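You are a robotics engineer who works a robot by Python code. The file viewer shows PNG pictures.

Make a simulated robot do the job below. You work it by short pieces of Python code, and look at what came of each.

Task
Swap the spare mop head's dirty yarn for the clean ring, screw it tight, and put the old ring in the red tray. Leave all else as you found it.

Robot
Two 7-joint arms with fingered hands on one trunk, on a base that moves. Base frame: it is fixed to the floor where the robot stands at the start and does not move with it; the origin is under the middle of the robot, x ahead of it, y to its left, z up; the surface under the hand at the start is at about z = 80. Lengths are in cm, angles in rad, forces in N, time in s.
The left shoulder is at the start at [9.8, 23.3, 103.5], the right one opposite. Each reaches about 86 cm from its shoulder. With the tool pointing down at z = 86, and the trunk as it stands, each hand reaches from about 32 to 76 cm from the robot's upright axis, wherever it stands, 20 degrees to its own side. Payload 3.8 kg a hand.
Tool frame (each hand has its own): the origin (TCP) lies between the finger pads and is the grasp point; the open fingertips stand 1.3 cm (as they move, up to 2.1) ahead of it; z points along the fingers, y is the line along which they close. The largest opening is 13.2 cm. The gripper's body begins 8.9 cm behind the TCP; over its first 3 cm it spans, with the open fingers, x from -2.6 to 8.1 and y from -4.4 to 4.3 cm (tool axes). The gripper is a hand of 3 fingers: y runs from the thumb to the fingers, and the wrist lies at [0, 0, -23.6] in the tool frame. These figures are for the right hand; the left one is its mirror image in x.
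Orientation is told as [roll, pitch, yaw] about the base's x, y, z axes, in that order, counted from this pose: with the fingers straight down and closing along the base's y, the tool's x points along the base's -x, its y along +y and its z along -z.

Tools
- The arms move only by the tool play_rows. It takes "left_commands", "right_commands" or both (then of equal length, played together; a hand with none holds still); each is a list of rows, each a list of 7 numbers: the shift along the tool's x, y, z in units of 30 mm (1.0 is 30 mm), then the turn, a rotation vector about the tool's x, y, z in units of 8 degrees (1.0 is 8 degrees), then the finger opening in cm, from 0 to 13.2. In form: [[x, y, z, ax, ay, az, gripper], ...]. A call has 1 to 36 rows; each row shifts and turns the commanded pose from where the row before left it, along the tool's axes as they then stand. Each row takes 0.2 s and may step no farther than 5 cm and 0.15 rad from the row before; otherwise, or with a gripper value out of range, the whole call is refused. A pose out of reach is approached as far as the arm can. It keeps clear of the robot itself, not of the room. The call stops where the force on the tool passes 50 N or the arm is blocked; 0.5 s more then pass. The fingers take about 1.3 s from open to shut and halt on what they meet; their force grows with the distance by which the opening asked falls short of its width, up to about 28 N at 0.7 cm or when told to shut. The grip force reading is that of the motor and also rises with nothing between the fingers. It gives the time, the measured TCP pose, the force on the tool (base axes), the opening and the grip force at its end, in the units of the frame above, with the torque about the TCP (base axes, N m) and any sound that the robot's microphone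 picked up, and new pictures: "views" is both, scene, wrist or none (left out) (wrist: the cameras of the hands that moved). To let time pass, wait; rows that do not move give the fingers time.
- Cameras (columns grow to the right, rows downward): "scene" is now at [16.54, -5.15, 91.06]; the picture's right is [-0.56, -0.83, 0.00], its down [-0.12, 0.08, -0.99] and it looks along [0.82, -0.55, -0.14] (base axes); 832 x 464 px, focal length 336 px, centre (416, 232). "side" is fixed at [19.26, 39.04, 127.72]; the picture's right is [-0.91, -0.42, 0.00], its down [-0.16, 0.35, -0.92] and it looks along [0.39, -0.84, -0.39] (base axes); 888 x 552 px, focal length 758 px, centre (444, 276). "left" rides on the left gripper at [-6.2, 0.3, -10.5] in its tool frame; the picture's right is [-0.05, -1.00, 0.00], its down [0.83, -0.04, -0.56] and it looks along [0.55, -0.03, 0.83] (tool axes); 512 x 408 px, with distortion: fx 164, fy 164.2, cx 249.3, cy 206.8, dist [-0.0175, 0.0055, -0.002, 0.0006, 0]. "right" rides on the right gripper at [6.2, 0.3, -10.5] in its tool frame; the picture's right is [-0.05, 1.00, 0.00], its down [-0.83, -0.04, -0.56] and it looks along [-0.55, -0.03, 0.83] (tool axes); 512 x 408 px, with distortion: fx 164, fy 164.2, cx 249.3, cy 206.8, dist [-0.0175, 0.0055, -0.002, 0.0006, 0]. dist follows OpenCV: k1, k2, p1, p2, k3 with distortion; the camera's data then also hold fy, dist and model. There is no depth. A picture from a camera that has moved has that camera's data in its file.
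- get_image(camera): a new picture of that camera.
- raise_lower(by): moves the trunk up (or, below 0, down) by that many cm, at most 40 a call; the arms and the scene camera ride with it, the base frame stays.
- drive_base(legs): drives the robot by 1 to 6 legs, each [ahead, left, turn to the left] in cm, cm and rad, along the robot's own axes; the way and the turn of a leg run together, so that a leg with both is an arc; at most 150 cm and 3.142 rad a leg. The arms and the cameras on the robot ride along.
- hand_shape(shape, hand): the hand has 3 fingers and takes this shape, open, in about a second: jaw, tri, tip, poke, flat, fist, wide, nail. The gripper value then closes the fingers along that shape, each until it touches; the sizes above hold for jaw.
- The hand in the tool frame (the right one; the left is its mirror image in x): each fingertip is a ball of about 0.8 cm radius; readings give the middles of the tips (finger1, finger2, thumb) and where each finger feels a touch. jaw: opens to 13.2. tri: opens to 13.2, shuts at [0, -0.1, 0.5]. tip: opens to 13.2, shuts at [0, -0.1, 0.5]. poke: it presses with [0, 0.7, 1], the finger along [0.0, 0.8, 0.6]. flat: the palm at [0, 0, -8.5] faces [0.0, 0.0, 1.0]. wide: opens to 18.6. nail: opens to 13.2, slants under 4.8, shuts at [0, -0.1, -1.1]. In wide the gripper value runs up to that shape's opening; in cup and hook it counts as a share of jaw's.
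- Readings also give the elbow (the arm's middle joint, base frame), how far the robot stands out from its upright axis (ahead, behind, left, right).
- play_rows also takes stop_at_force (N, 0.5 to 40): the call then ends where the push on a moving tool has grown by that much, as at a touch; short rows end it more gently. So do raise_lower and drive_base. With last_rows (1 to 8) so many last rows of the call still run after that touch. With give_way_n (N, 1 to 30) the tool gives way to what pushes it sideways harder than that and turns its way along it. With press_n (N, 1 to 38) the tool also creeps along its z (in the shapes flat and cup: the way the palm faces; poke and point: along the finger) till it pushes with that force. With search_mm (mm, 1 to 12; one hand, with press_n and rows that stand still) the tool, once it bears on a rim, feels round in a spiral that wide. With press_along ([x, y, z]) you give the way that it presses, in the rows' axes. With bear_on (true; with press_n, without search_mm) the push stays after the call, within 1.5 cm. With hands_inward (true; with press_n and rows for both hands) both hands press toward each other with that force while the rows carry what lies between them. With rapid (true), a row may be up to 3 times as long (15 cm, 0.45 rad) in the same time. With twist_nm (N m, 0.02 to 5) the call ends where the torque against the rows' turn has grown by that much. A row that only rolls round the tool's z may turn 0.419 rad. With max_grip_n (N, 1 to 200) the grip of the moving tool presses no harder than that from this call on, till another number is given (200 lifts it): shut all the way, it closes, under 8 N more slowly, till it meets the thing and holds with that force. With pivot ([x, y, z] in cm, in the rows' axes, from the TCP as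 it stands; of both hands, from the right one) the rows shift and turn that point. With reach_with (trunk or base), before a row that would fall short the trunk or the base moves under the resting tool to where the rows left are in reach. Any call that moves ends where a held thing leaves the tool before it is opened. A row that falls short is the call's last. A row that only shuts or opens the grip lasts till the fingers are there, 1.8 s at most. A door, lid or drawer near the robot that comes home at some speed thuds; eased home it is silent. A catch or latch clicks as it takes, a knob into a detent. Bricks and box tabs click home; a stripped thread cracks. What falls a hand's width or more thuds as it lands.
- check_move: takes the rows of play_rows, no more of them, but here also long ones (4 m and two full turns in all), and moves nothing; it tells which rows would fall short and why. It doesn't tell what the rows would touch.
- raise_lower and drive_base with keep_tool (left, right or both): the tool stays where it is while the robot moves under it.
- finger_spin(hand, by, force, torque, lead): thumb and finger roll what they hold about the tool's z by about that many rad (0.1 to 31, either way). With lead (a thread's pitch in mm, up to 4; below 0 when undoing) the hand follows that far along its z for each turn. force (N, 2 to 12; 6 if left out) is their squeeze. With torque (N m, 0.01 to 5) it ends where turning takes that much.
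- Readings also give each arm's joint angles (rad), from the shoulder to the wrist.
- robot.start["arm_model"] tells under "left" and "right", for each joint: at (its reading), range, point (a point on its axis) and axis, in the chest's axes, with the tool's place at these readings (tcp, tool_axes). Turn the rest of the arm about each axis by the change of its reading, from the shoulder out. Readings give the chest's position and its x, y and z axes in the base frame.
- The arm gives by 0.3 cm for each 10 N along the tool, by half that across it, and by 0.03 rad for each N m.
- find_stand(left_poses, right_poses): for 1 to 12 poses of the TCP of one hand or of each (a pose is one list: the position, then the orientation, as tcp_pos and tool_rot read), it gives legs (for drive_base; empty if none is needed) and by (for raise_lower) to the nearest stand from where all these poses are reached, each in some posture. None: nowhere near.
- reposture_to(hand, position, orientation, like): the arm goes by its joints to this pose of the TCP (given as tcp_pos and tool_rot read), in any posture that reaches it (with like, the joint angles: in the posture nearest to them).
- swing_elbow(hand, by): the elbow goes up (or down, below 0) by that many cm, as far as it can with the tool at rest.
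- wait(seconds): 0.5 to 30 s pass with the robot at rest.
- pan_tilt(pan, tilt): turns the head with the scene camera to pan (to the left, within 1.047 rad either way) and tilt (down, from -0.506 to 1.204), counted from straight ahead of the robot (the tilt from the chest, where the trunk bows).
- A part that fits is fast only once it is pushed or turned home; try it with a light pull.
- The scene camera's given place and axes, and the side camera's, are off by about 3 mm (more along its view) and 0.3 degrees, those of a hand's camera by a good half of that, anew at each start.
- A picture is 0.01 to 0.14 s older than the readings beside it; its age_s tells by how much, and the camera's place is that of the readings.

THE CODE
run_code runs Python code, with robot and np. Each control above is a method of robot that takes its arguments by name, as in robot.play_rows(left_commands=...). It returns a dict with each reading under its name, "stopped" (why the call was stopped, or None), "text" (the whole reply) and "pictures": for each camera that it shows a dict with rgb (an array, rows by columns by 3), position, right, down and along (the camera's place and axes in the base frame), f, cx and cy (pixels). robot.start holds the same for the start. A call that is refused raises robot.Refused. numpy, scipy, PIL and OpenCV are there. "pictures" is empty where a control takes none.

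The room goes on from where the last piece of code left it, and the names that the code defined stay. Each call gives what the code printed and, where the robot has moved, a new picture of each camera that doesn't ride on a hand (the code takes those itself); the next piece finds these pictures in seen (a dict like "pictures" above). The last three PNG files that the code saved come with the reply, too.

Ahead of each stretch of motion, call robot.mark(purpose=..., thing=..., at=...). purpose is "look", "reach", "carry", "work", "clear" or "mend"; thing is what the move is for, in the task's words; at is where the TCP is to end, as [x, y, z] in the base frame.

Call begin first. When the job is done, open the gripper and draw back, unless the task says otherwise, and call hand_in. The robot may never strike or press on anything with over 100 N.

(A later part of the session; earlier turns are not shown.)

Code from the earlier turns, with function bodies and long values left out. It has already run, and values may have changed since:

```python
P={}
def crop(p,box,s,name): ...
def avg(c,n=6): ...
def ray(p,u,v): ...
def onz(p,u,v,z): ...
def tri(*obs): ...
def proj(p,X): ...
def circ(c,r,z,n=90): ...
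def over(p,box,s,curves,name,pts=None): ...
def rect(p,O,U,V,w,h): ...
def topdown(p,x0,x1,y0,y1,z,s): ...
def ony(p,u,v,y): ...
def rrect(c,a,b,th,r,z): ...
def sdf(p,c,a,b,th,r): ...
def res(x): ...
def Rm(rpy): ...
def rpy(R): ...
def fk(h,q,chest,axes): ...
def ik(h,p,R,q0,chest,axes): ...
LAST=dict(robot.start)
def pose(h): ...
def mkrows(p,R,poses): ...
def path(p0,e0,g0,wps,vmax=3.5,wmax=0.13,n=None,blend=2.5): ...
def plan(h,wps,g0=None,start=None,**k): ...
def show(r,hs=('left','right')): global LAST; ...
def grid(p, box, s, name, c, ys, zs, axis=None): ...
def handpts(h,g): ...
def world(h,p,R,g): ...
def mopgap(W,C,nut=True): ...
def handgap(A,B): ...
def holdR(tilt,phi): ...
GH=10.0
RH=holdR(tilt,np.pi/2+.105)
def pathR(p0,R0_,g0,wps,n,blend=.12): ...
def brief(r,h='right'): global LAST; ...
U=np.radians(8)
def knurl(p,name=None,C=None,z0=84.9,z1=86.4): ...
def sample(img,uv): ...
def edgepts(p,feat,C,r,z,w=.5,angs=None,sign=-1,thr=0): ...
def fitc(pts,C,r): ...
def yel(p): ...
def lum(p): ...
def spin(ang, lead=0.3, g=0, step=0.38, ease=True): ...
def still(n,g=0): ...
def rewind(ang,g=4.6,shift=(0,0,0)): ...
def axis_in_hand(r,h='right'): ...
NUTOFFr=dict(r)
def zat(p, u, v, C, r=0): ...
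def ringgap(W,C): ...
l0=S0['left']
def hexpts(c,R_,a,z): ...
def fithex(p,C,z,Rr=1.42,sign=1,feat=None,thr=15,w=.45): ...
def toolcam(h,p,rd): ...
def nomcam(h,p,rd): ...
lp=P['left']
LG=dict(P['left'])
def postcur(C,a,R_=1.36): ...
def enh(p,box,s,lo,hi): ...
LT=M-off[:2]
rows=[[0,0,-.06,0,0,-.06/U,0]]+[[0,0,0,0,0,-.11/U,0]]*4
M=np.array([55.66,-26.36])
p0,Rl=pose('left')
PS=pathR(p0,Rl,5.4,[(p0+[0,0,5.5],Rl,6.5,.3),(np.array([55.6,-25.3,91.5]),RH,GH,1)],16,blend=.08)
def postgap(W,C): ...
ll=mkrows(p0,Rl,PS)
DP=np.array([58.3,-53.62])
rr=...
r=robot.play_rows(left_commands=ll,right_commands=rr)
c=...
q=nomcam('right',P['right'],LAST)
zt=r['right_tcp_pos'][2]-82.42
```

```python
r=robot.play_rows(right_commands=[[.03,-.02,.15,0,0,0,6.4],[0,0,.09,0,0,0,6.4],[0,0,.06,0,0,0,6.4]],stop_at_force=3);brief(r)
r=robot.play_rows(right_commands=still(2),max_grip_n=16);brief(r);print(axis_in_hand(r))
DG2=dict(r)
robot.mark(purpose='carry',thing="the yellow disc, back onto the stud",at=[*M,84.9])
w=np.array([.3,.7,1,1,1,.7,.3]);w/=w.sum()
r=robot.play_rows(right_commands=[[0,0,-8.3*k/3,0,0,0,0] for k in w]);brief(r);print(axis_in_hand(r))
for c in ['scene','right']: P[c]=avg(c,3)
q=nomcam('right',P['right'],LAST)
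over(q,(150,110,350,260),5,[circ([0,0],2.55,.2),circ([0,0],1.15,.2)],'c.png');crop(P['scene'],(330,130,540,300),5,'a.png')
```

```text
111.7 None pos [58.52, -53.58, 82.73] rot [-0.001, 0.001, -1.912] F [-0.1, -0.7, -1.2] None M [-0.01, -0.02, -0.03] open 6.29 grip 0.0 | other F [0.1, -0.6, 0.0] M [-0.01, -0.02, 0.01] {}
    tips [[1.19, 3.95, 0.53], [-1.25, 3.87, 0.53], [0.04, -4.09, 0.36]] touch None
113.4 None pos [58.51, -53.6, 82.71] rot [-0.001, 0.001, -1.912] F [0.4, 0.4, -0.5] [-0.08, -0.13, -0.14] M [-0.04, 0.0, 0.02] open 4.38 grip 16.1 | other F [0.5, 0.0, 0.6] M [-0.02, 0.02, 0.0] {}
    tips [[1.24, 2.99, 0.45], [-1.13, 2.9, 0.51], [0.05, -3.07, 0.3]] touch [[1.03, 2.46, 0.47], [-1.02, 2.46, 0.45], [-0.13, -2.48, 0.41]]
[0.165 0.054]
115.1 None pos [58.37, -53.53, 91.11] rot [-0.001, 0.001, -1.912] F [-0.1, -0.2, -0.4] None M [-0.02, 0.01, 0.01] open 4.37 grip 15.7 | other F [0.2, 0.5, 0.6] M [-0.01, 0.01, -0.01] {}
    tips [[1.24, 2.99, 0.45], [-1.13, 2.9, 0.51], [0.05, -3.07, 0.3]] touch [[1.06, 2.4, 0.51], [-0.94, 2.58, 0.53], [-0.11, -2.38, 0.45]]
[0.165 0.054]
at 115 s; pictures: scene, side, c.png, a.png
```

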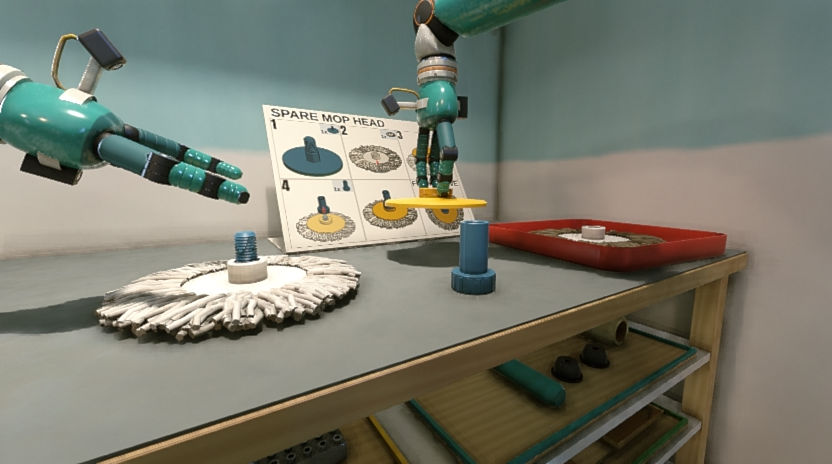

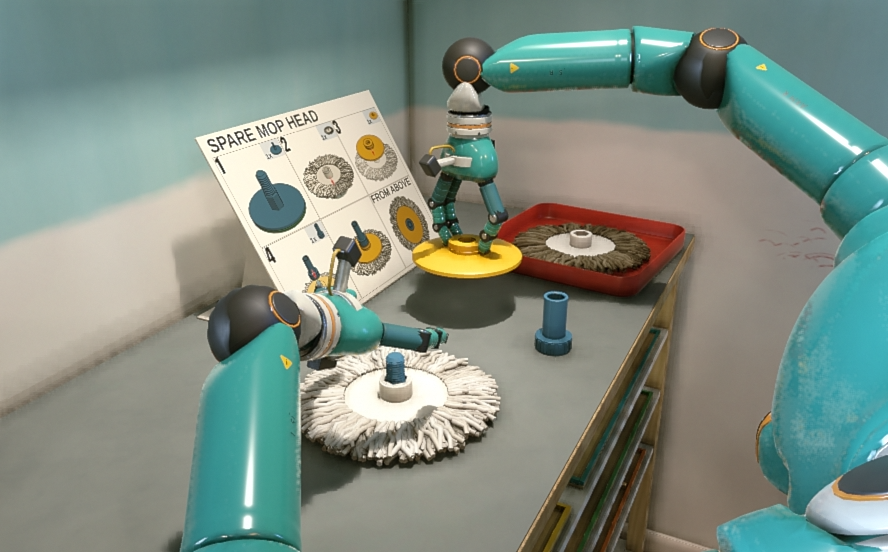

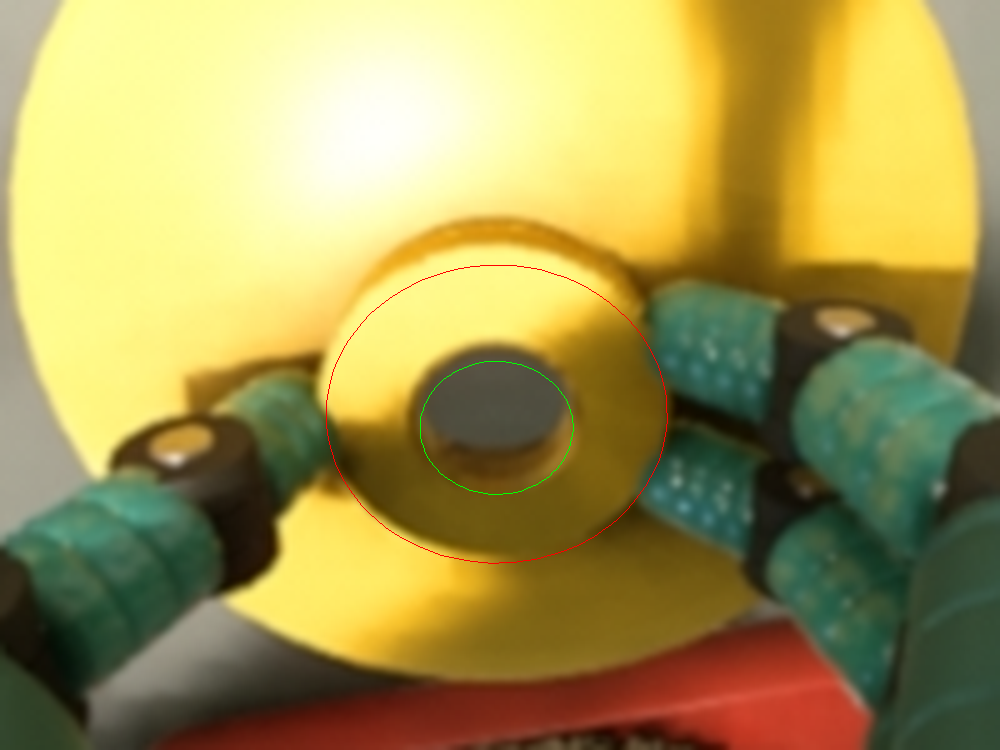

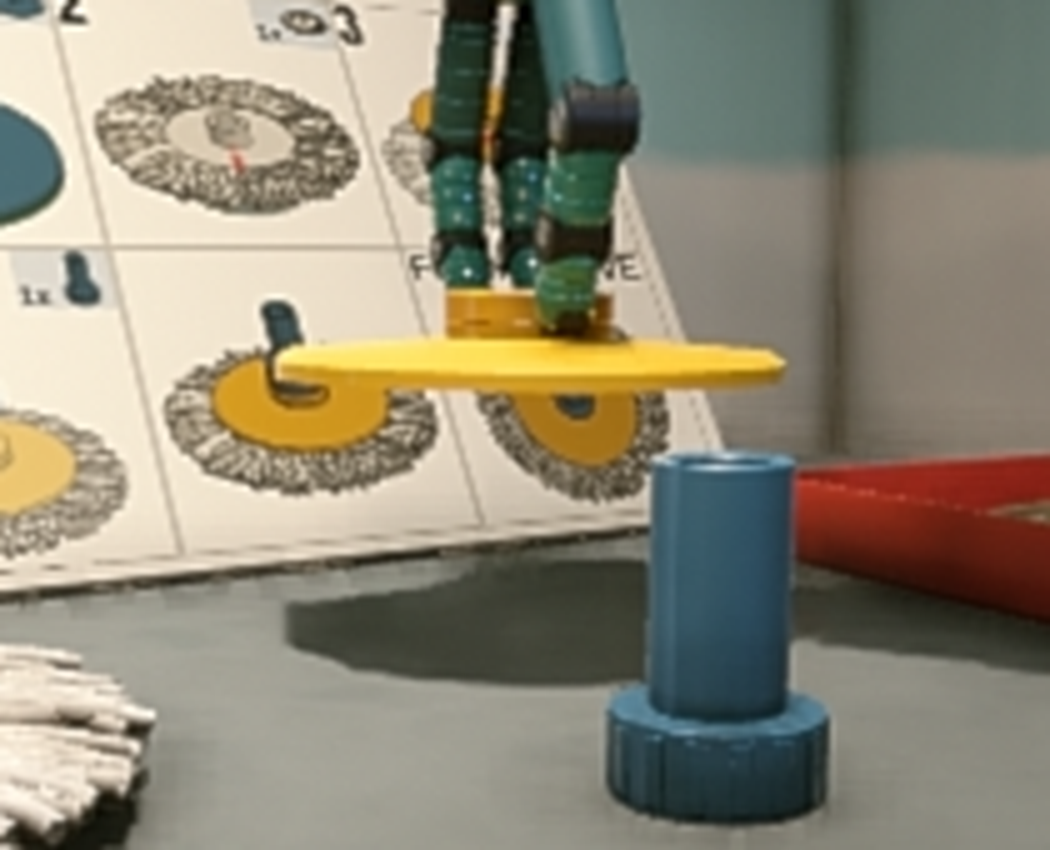

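```python
print(tri((l0,186/2,320/2),(lp0:=None or LG,0,0)) if False else '')
print('table left edge',onz(l0,270/2,335/2,80),onz(l0,175/2,0,80))
for z in [0,40,60,80,90]: print(z,onz(l0,186/2,320/2,z),onz(l0,10/2,20/2,z))
print(LAST['left_elbow'],LAST['stands out'],robot.start['left_elbow'],robot.start['stands out'])
P['left']=avg('left',2);crop(P['left'],(0,0,512,408),2,'a.png')
crop(LG,(0,0,512,408),2,'b.png')
```

```text
table left edge [47.778 18.78  80.   ] [65.217 17.688 80.   ]
0 [ 18.881 101.614  -0.   ] [ 82.449 106.953   0.   ]
40 [33.772 63.321 40.   ] [73.154 66.628 40.   ]
60 [41.218 44.174 60.   ] [68.507 46.466 60.   ]
80 [48.664 25.028 80.   ] [63.859 26.304 80.   ]
90 [52.387 15.454 90.   ] [61.536 16.223 90.   ]
[37.66, 18.98, 91.82] [65.3, 28.3, 43.6, 50.5] [40.62, 27.82, 111.75] [60.5, 28.3, 34.2, 61.9]
at 115 s; pictures: a.png, b.png
```

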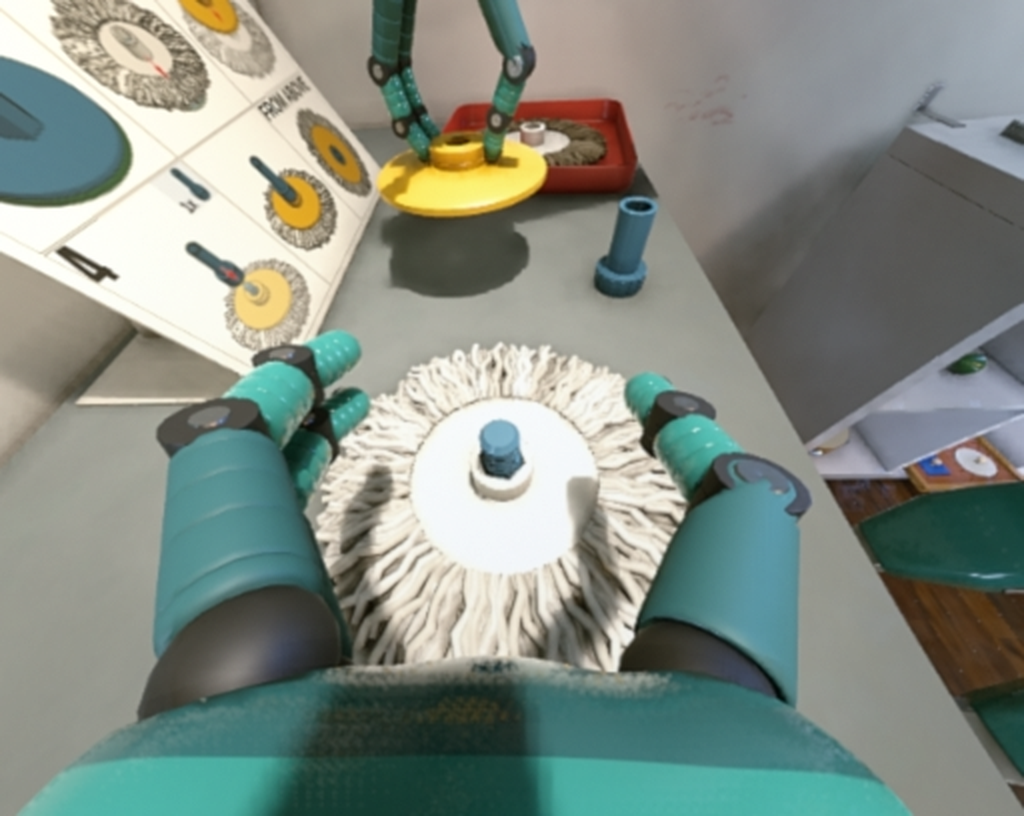

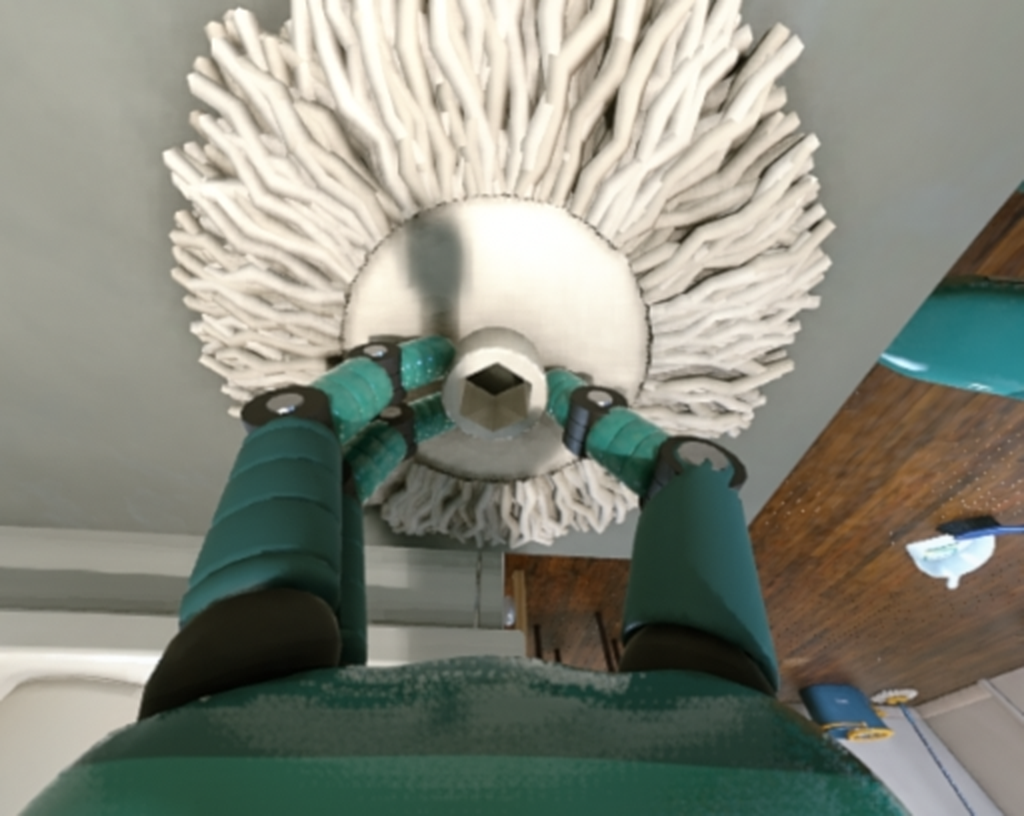

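```python
print(tri((l0,160/2,331/2),(LG,524/2,660/2)),tri((l0,186/2,320/2),(LG,524/2,632/2)))
print(tri((l0,186/2,320/2),(lp,100+562/3.5,30+826/3.5)),tri((l0,160/2,331/2),(lp,100+568/3.5,30+866/3.5)))
```

```text
(array([49.906, 21.955, 85.259]), [0.09, 0.09]) (array([50.031, 21.347, 83.877]), [0.07, 0.07])
(array([50.132, 21.249, 83.95 ]), [0.0, 0.0]) (array([49.951, 21.555, 85.725]), [0.05, 0.05])
at 115 s; pictures: none, as the robot has not moved
```

```python
robot.mark(purpose='carry',thing="the yellow disc, back onto the stud",at=[*M,84.9])
r=robot.drive_base(legs=[[0,17,0]]);show(r);print(r['left_elbow'],NUTOFFr['left_elbow'],NUTOFFr['left_joint angles'])
YR=-1.91
RT=M-(Rm([0,0,YR])@np.array([.13,.04,0]))[:2];print(RT)
rr=plan('right',[([*RT,90.8],[0,0,YR],0),([*RT,89.4],[0,0,YR],0)],g0=0,vmax=2.2,blend=1)
c=robot.check_move(right_commands=rr)['text'];print(c)
assert c.startswith('every')
r=robot.play_rows(right_commands=rr);brief(r)
for c in ['scene','right','left','side']: P[c]=avg(c,3)
crop(P['left'],(150,50,370,300),4.5,'c.png');crop(P['scene'],(290,150,490,300),6,'a.png');crop(P['side'],(290,260,510,470),5,'b.png')
```

```text
t 117.1 stopped: None
   left_tcp_pos: [55.59, -8.02, 91.37]
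   left_tool_rot: [0.257, -1.168, -1.846]
   left_force: [0.0, 0.4, -0.6]
   left_moment: [-0.01, 0.01, 0.02]
   left_opening: 9.94
   left_grasp_force: 0.0
   left_fingertips: [[-1.2, 5.84, 0.59], [1.17, 5.77, 0.53], [0.04, -5.93, 0.45]]
   left_joint angles: [1.543, 0.78, -0.703, 1.614, -1.248, 0.916, -2.391]
   right_tcp_pos: [58.51, -36.44, 91.17]
   right_tool_rot: [-0.001, -0.001, -1.912]
   right_force: [0.0, 0.0, 0.1]
   right_moment: [-0.03, 0.0, -0.03]
   right_opening: 4.37
   right_grasp_force: 16.6
   right_fingertips: [[1.24, 2.99, 0.45], [-1.13, 2.9, 0.51], [0.05, -3.07, 0.3]]
   right_touch: [[1.0, 2.45, 0.51], [-0.91, 2.5, 0.53], [-0.04, -2.35, 0.45]]
   right_joint angles: [-0.648, 2.496, 1.148, 1.148, -1.073, 1.511, -2.501]
   robot x, y, heading: [-0.31, 0.1, 0.002]
   chest position: [5.09, 0.17, 102.68]
[37.63, 35.81, 91.89] [38.75, 23.69, 88.16] [1.606, 0.396, -0.82, 1.302, -1.421, 0.78, -2.436]
[ 55.579 -26.469]
every row is in reach
right fingertips at the last pose, as now bent (base frame): [[58.7, -26.4, 88.8], [57.9, -28.7, 88.8], [52.6, -25.5, 88.9]]
118.9 None pos [55.55, -26.43, 89.28] rot [-0.001, 0.001, -1.912] F [-0.3, 0.2, -1.2] None M [0.01, -0.03, -0.03] open 4.38 grip 16.1 | other F [0.2, -0.1, -0.6] M [-0.01, 0.02, -0.01] {}
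    tips [[1.24, 2.99, 0.45], [-1.13, 2.9, 0.51], [0.05, -3.07, 0.3]] touch [[0.97, 2.57, 0.56], [-0.98, 2.51, 0.47], [-0.16, -2.42, 0.41]]
at 119 s; pictures: scene, side, c.png, a.png, b.png
```

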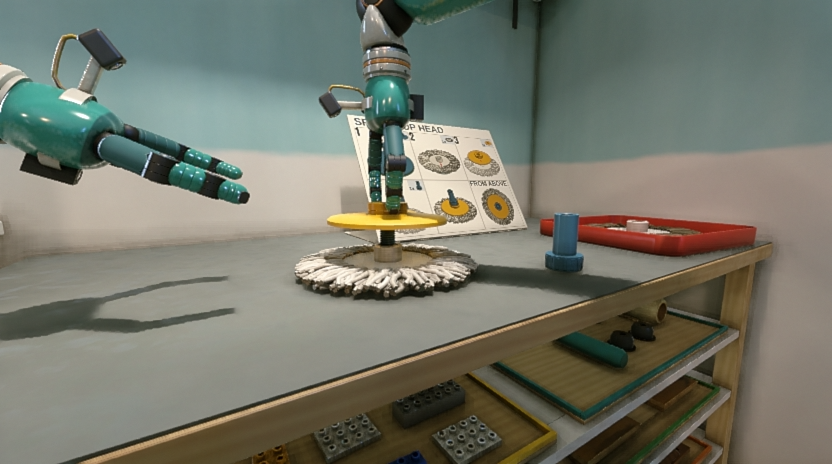

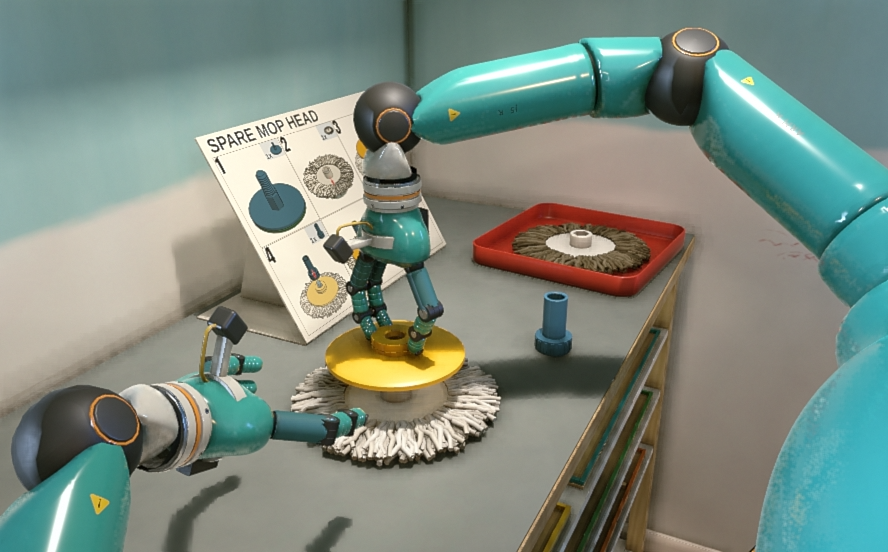

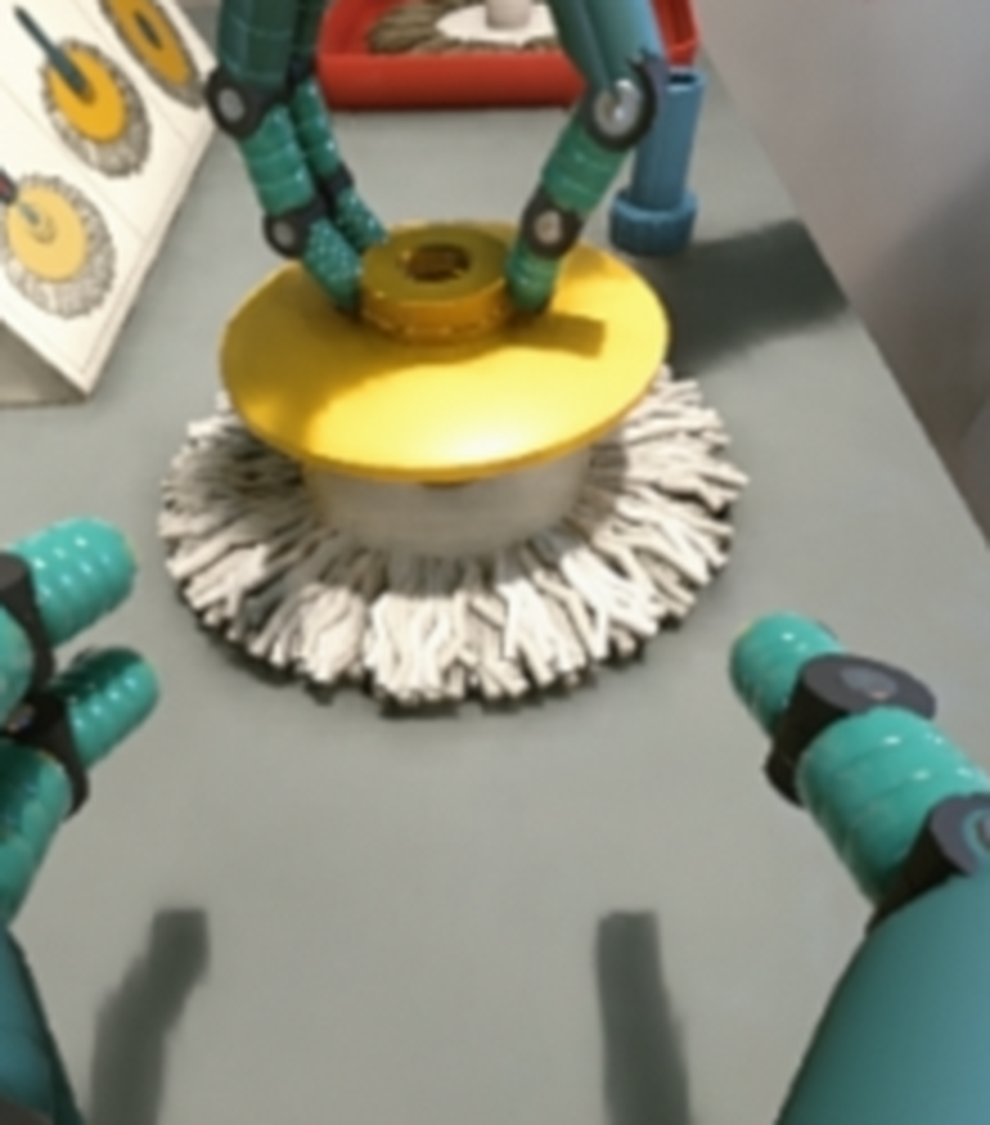

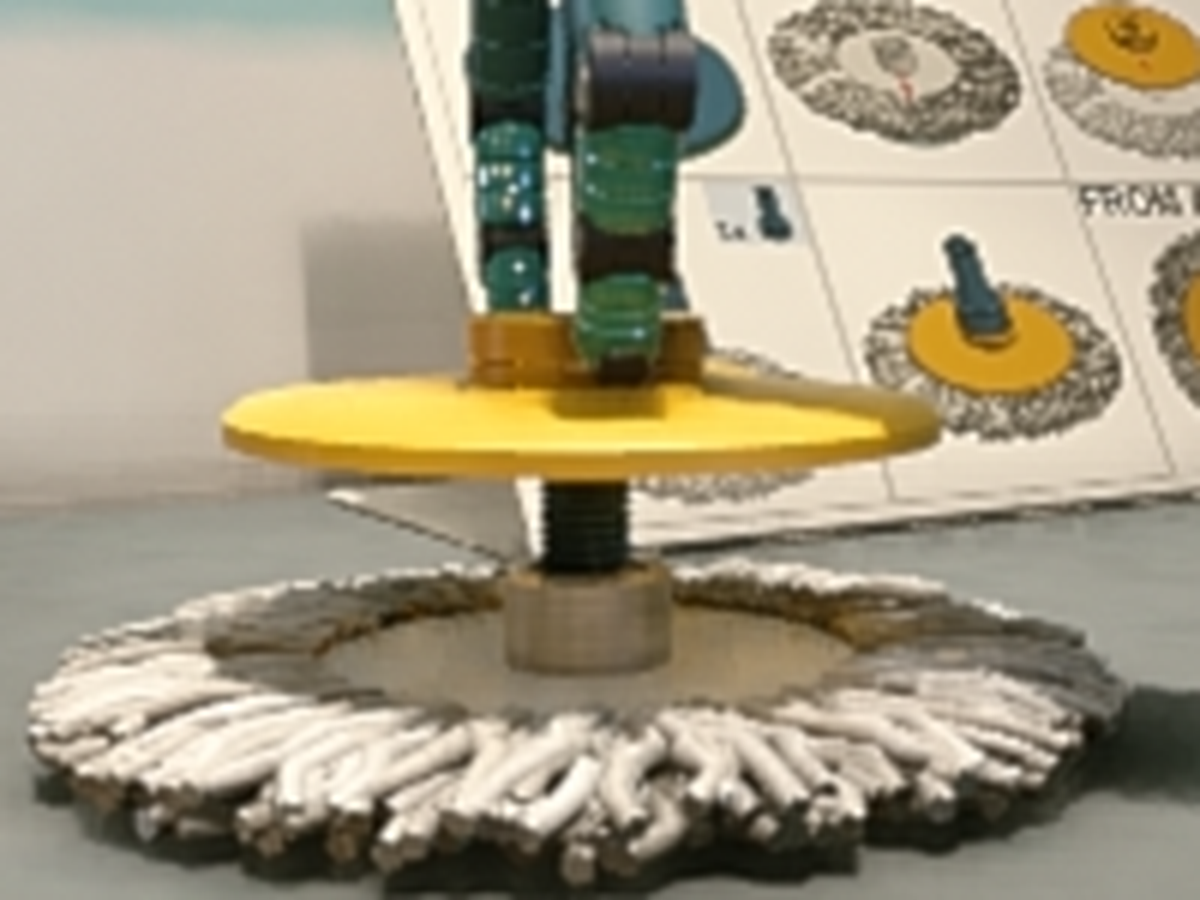

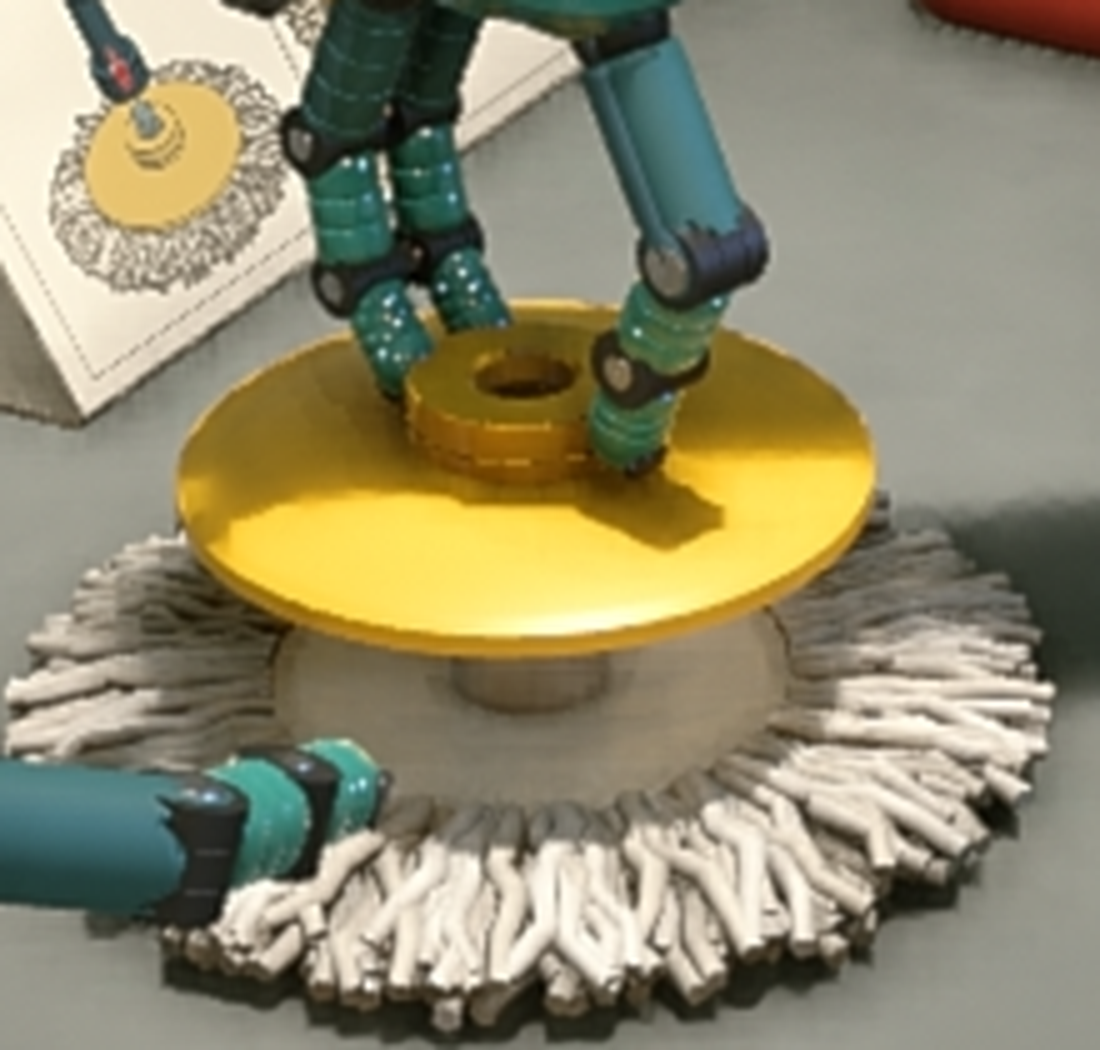

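```python
r=robot.play_rows(right_commands=[[0,0,.14,0,0,0,0]]*9+[[0,0,.08,0,0,0,0]]*6,stop_at_force=3);brief(r)
for c in ['scene','right']: P[c]=avg(c,3)
crop(P['right'],(150,110,350,260),5,'c.png');crop(P['scene'],(290,150,490,300),6,'a.png')
```

```text
122.2 stopped in row 14 (right hand): the force on the tool changed by as much as was asked; the commanded pose now lies on the row's line, as far along as the tool got pos [55.41, -26.54, 85.04] rot [0.001, 0.001, -1.912] F [0.8, -0.6, 1.2] None M [0.02, -0.05, -0.01] open 4.4 grip 16.1 | other F [-0.9, -1.0, -0.8] M [0.03, -0.02, -0.01] {}
    tips [[1.24, 2.99, 0.45], [-1.13, 2.9, 0.51], [0.05, -3.07, 0.3]] touch [[1.0, 2.46, 0.45], [-1.05, 2.48, 0.5], [-0.16, -2.39, 0.38]]
at 122 s; pictures: scene, side, c.png, a.png
```

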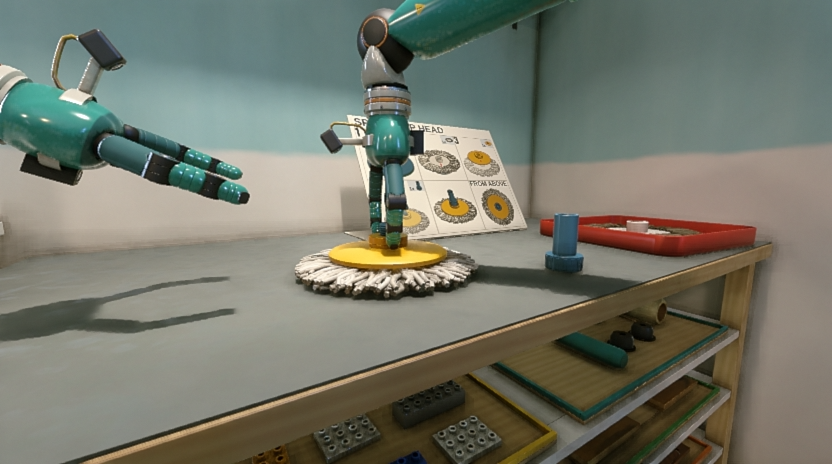

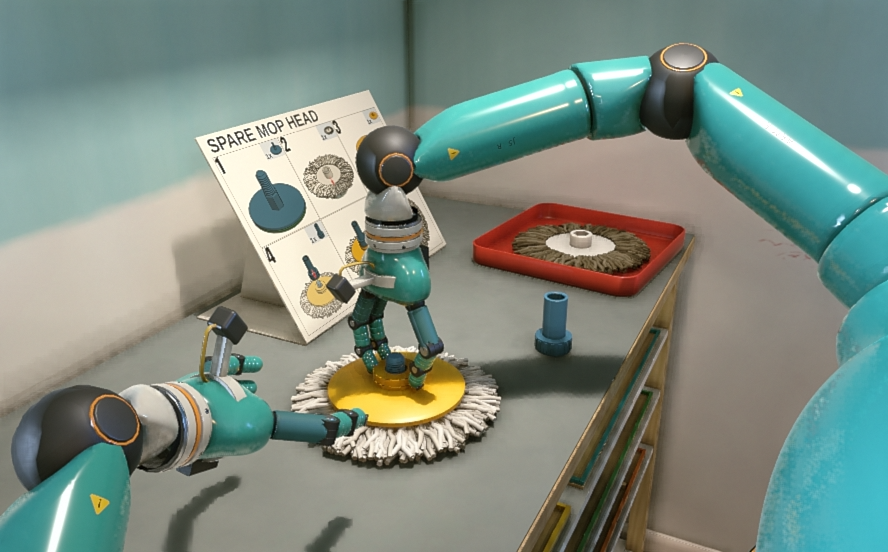

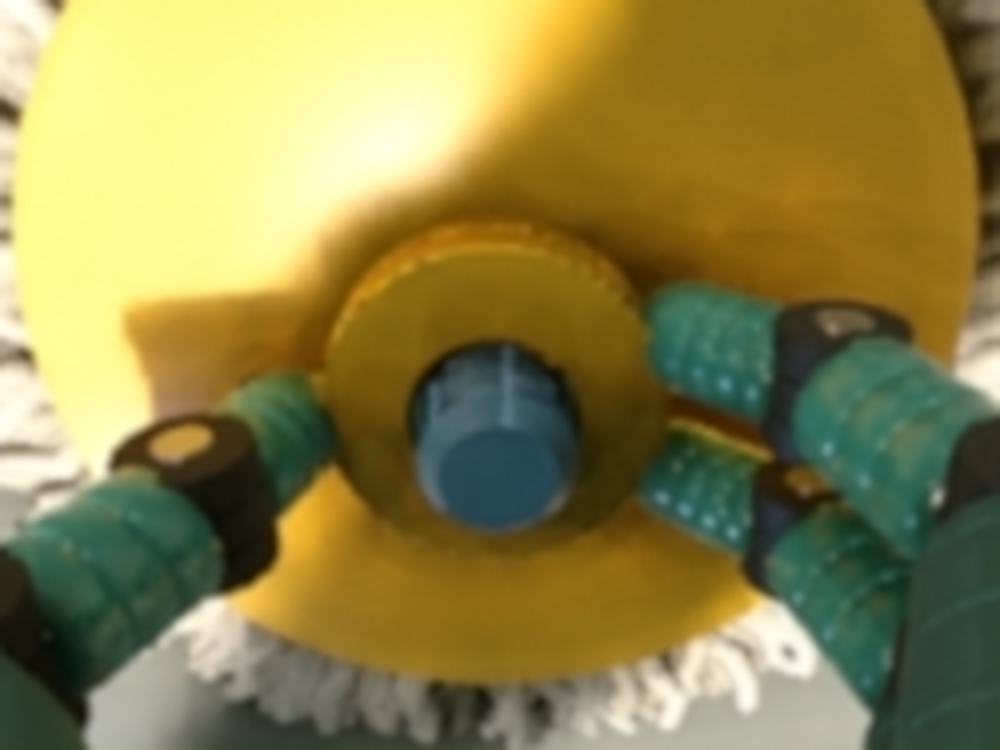

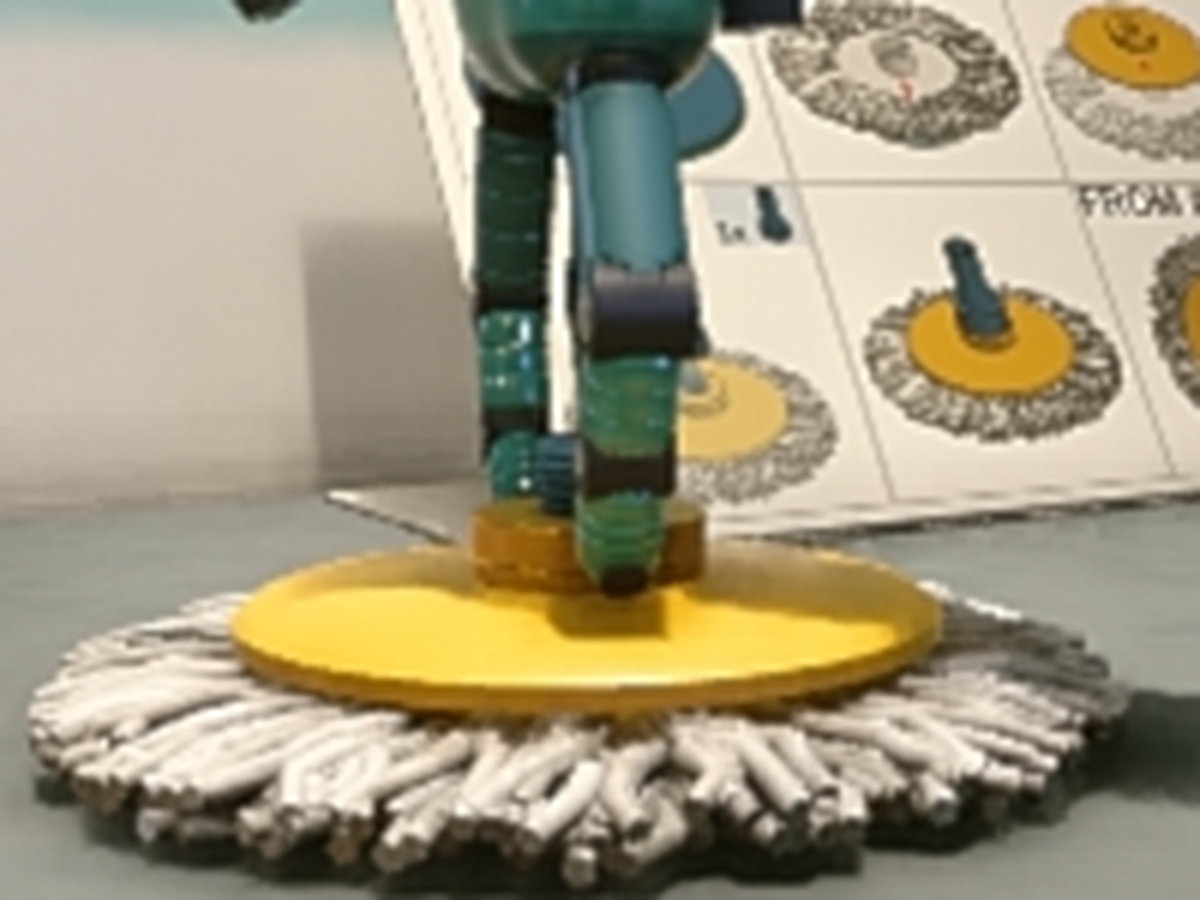

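```python
M=np.array([55.56,-26.38])
robot.mark(purpose='clear',thing="the yellow disc",at=[55.45,-26.5,90])
r=robot.play_rows(right_commands=still(1,6.2));brief(r)
NP=np.array([43.47,-47.46])
rr=plan('right',[([55.45,-26.5,90.8],[0,0,YR],6.0),([*NP,91.5],[0,0,-1.897],5.2),([*NP,86],[0,0,-1.897],5.0)],g0=6.2,n=15,blend=2.0)
p0,Rl=pose('left');PH=np.array([M[0]-.05,M[1]+3.85,85.15])
PS=pathR(p0,Rl,GH,[(np.array([55.5,-14,90.3]),RH,GH,.5),(PH+[0,1,2],RH,GH,.85),(PH,RH,GH,1)],15,blend=.1)
ll=mkrows(p0,Rl,PS)
PR=path(pose('right')[0],np.array(LAST['right_tool_rot']),6.2,[([55.45,-26.5,90.8],[0,0,YR],6.0),([*NP,91.5],[0,0,-1.897],5.2),([*NP,86],[0,0,-1.897],5.0)],n=15,blend=2.0)
print([round(float(handgap(world('left',*a),world('right',*b))),1) for a,b in zip(PS,PR)])
print([round(float(mopgap(world('left',*a),M,False)),1) for a in PS]);print([np.round(b[0],1).tolist() for b in PR])
c=robot.check_move(left_commands=ll,right_commands=rr)['text'];print(c)
assert c.startswith('every')
robot.mark(purpose='reach',thing="the socket nut (right), the disc to hold it (left)",at=[*NP,83.9])
r=robot.play_rows(left_commands=ll,right_commands=rr);brief(r);brief(r,'left');print(r['left_elbow'])
for c in ['scene','right','left']: P[c]=avg(c,3)
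q=nomcam('right',P['right'],LAST);zt=r['right_tcp_pos'][2]-87.3
over(q,(150,110,350,270),5,[circ([0,0],1.55,zt),circ([0,0],2.45,zt+5.5)],'c.png');crop(P['left'],(100,0,400,300),3.5,'b.png')
```

```text
123.3 None pos [55.4, -26.53, 85.01] rot [-0.001, 0.001, -1.912] F [-0.1, 0.0, -0.2] [-0.08, -0.19, 0.64] M [-0.01, 0.01, 0.01] open 6.12 grip 0.0 | other F [-0.2, 1.1, 0.7] M [0.0, 0.01, 0.0] {}
    tips [[1.26, 3.93, 0.53], [-1.22, 3.87, 0.52], [-0.02, -3.93, 0.46]] touch None
[9.8, 10.5, 11.5, 13.0, 14.6, 16.3, 17.9, 19.0, 20.1, 21.2, 22.4, 23.2, 22.0, 21.1, 20.7]
[10.2, 9.7, 9.1, 8.5, 8.0, 7.6, 7.1, 6.5, 5.9, 4.8, 3.9, 3.0, 2.1, 1.3, 1.0]
[[55.4, -26.5, 86.1], [55.4, -26.5, 88.2], [55.2, -27.0, 90.3], [54.1, -28.9, 90.9], [52.7, -31.3, 91.0], [51.4, -33.6, 91.0], [50.1, -35.9, 91.1], [48.7, -38.3, 91.2], [47.4, -40.6, 91.3], [46.1, -42.9, 91.3], [44.7, -45.2, 91.4], [43.7, -47.0, 90.9], [43.5, -47.5, 88.7], [43.5, -47.5, 86.8], [43.5, -47.5, 86.0]]
every row is in reach
left fingertips at the last pose, as now bent (base frame): [[61.2, -23.8, 86.6], [61.4, -22.8, 84.4], [49.6, -22.7, 84.4]]
right fingertips at the last pose, as now bent (base frame): [[47.7, -47.6, 85.5], [46.9, -49.9, 85.5], [39.8, -46.2, 85.6]]
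126.8 None pos [43.74, -47.6, 85.95] rot [0.001, -0.002, -1.895] F [-0.9, -0.2, 0.3] None M [-0.01, -0.01, -0.01] open 5.0 grip 0.0 | other F [1.1, 1.0, -0.4] M [0.02, -0.02, 0.04] {}
    tips [[1.22, 3.36, 0.51], [-1.25, 3.42, 0.61], [-0.01, -3.47, 0.35]] touch None
126.8 None pos [55.57, -22.56, 84.98] rot [0.255, -1.168, -1.843] F [1.1, 1.0, -0.4] None M [0.02, -0.02, 0.04] open 9.94 grip 0.0 | other F [-0.9, -0.2, 0.3] M [-0.01, -0.01, -0.01] {}
    tips [[-1.2, 5.84, 0.59], [1.17, 5.77, 0.53], [0.04, -5.93, 0.45]] touch None
[39.26, 24.63, 89.59]
at 127 s; pictures: scene, side, c.png, b.png
```

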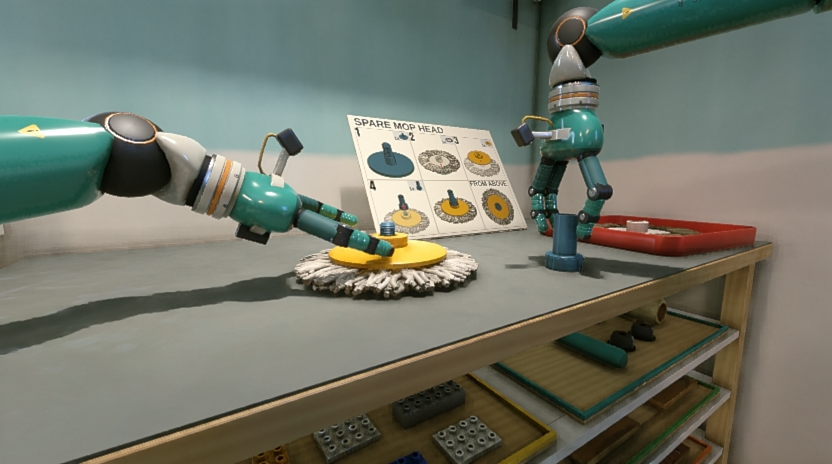

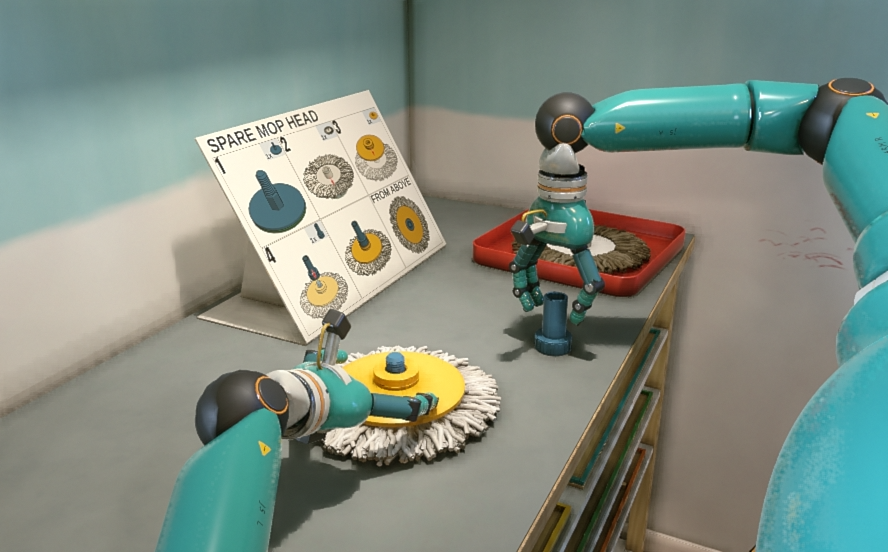

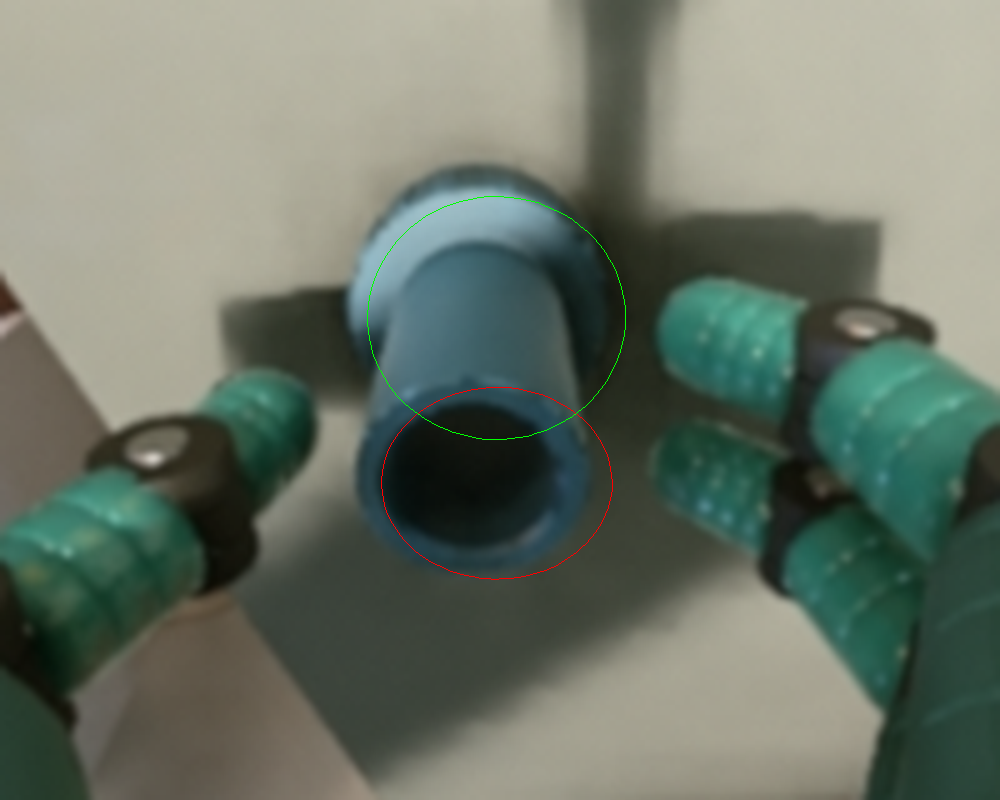

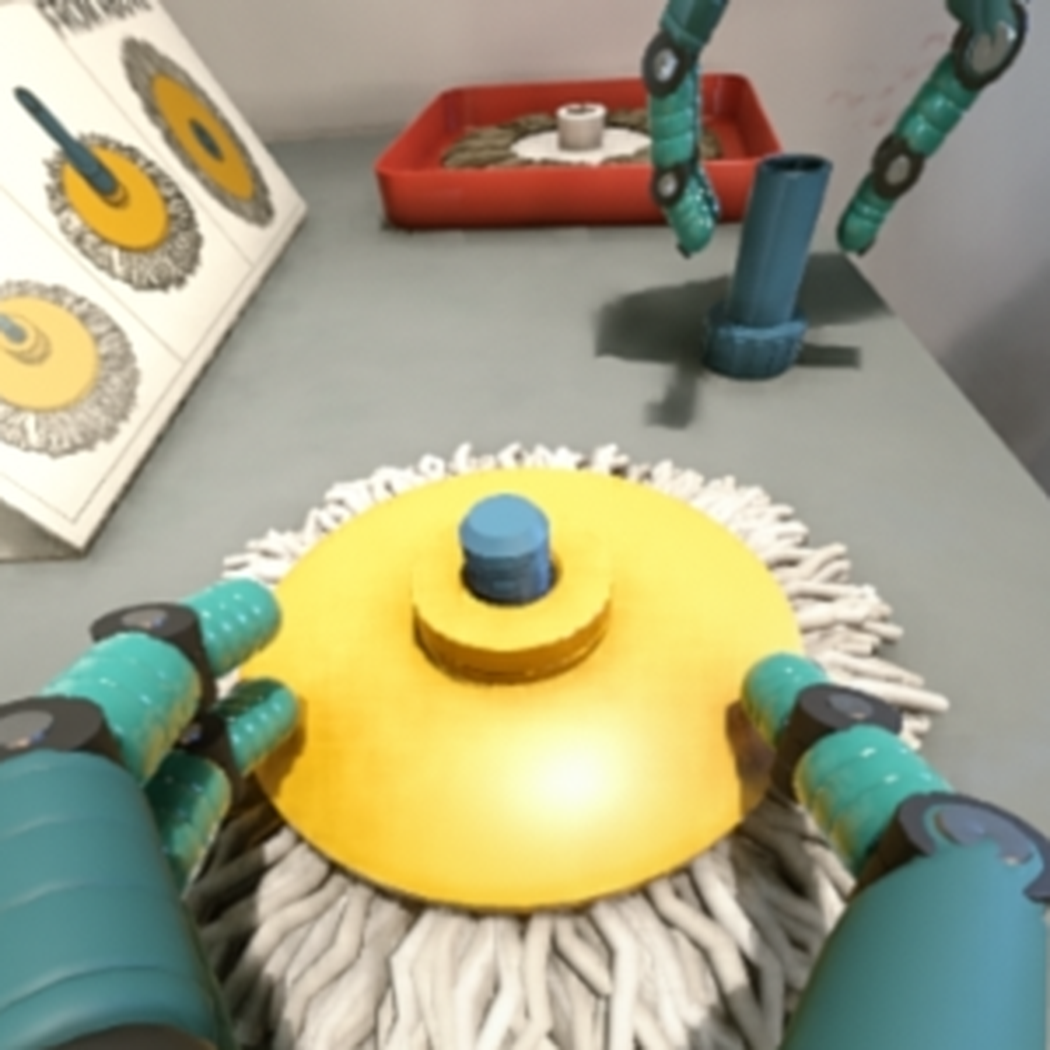

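```python
p,R=pose('left');dn=[float(v) for v in R.T@[0,0,-1]]
robot.mark(purpose='work',thing="hold the mop head down on the table",at=[PH[0],PH[1],84.6])
r=robot.play_rows(left_commands=[[0,0,0,0,0,0,GH]]*5,press_n=18,press_along=dn,bear_on=True);show(r,['left'])
P['right']=avg('right',3);q=nomcam('right',P['right'],LAST);zt=LAST['right_tcp_pos'][2]-87.3
c=fitc(edgepts(q,lum(q),[.15,-.32],1.15,zt,w=.3,sign=1,thr=5),[.15,-.32],1.15);print(c,LAST['right_tcp_pos'])
over(q,(150,110,350,270),5,[circ([0.15,-.32],1.55,zt),circ(c[0],c[0][2],zt)],'c.png')
```

```text
t 128.0 stopped: None
   left_tcp_pos: [55.53, -22.54, 84.61]
   left_tool_rot: [0.24, -1.195, -1.829]
   left_force: [-0.4, 2.0, 17.6]
   left_mean force: [-0.26, 0.9, 10.0]
   left_still pressing with: 18
   left_moment: [-0.12, 0.55, -0.02]
   left_opening: 9.98
   left_grasp_force: 0.1
   left_fingertips: [[-1.2, 5.84, 0.59], [1.17, 5.77, 0.53], [0.04, -5.93, 0.45]]
   left_touch: [-, [1.61, 6.13, 1.34], [0.56, -6.43, 1.25]]
   left_joint angles: [1.604, 0.405, -0.852, 1.304, -1.393, 0.756, -2.45]
   left joints allow a turn about the tool's z of: [0.524, -6.283]
   robot x, y, heading: [0.28, -0.5, -0.003]
   chest position: [5.0, 0.04, 102.79]
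(array([ 0.132, -0.282,  1.166]), 72, np.float64(0.012009074441837408)) [43.61, -47.46, 86.07]
at 128 s; pictures: scene, side, c.png
```

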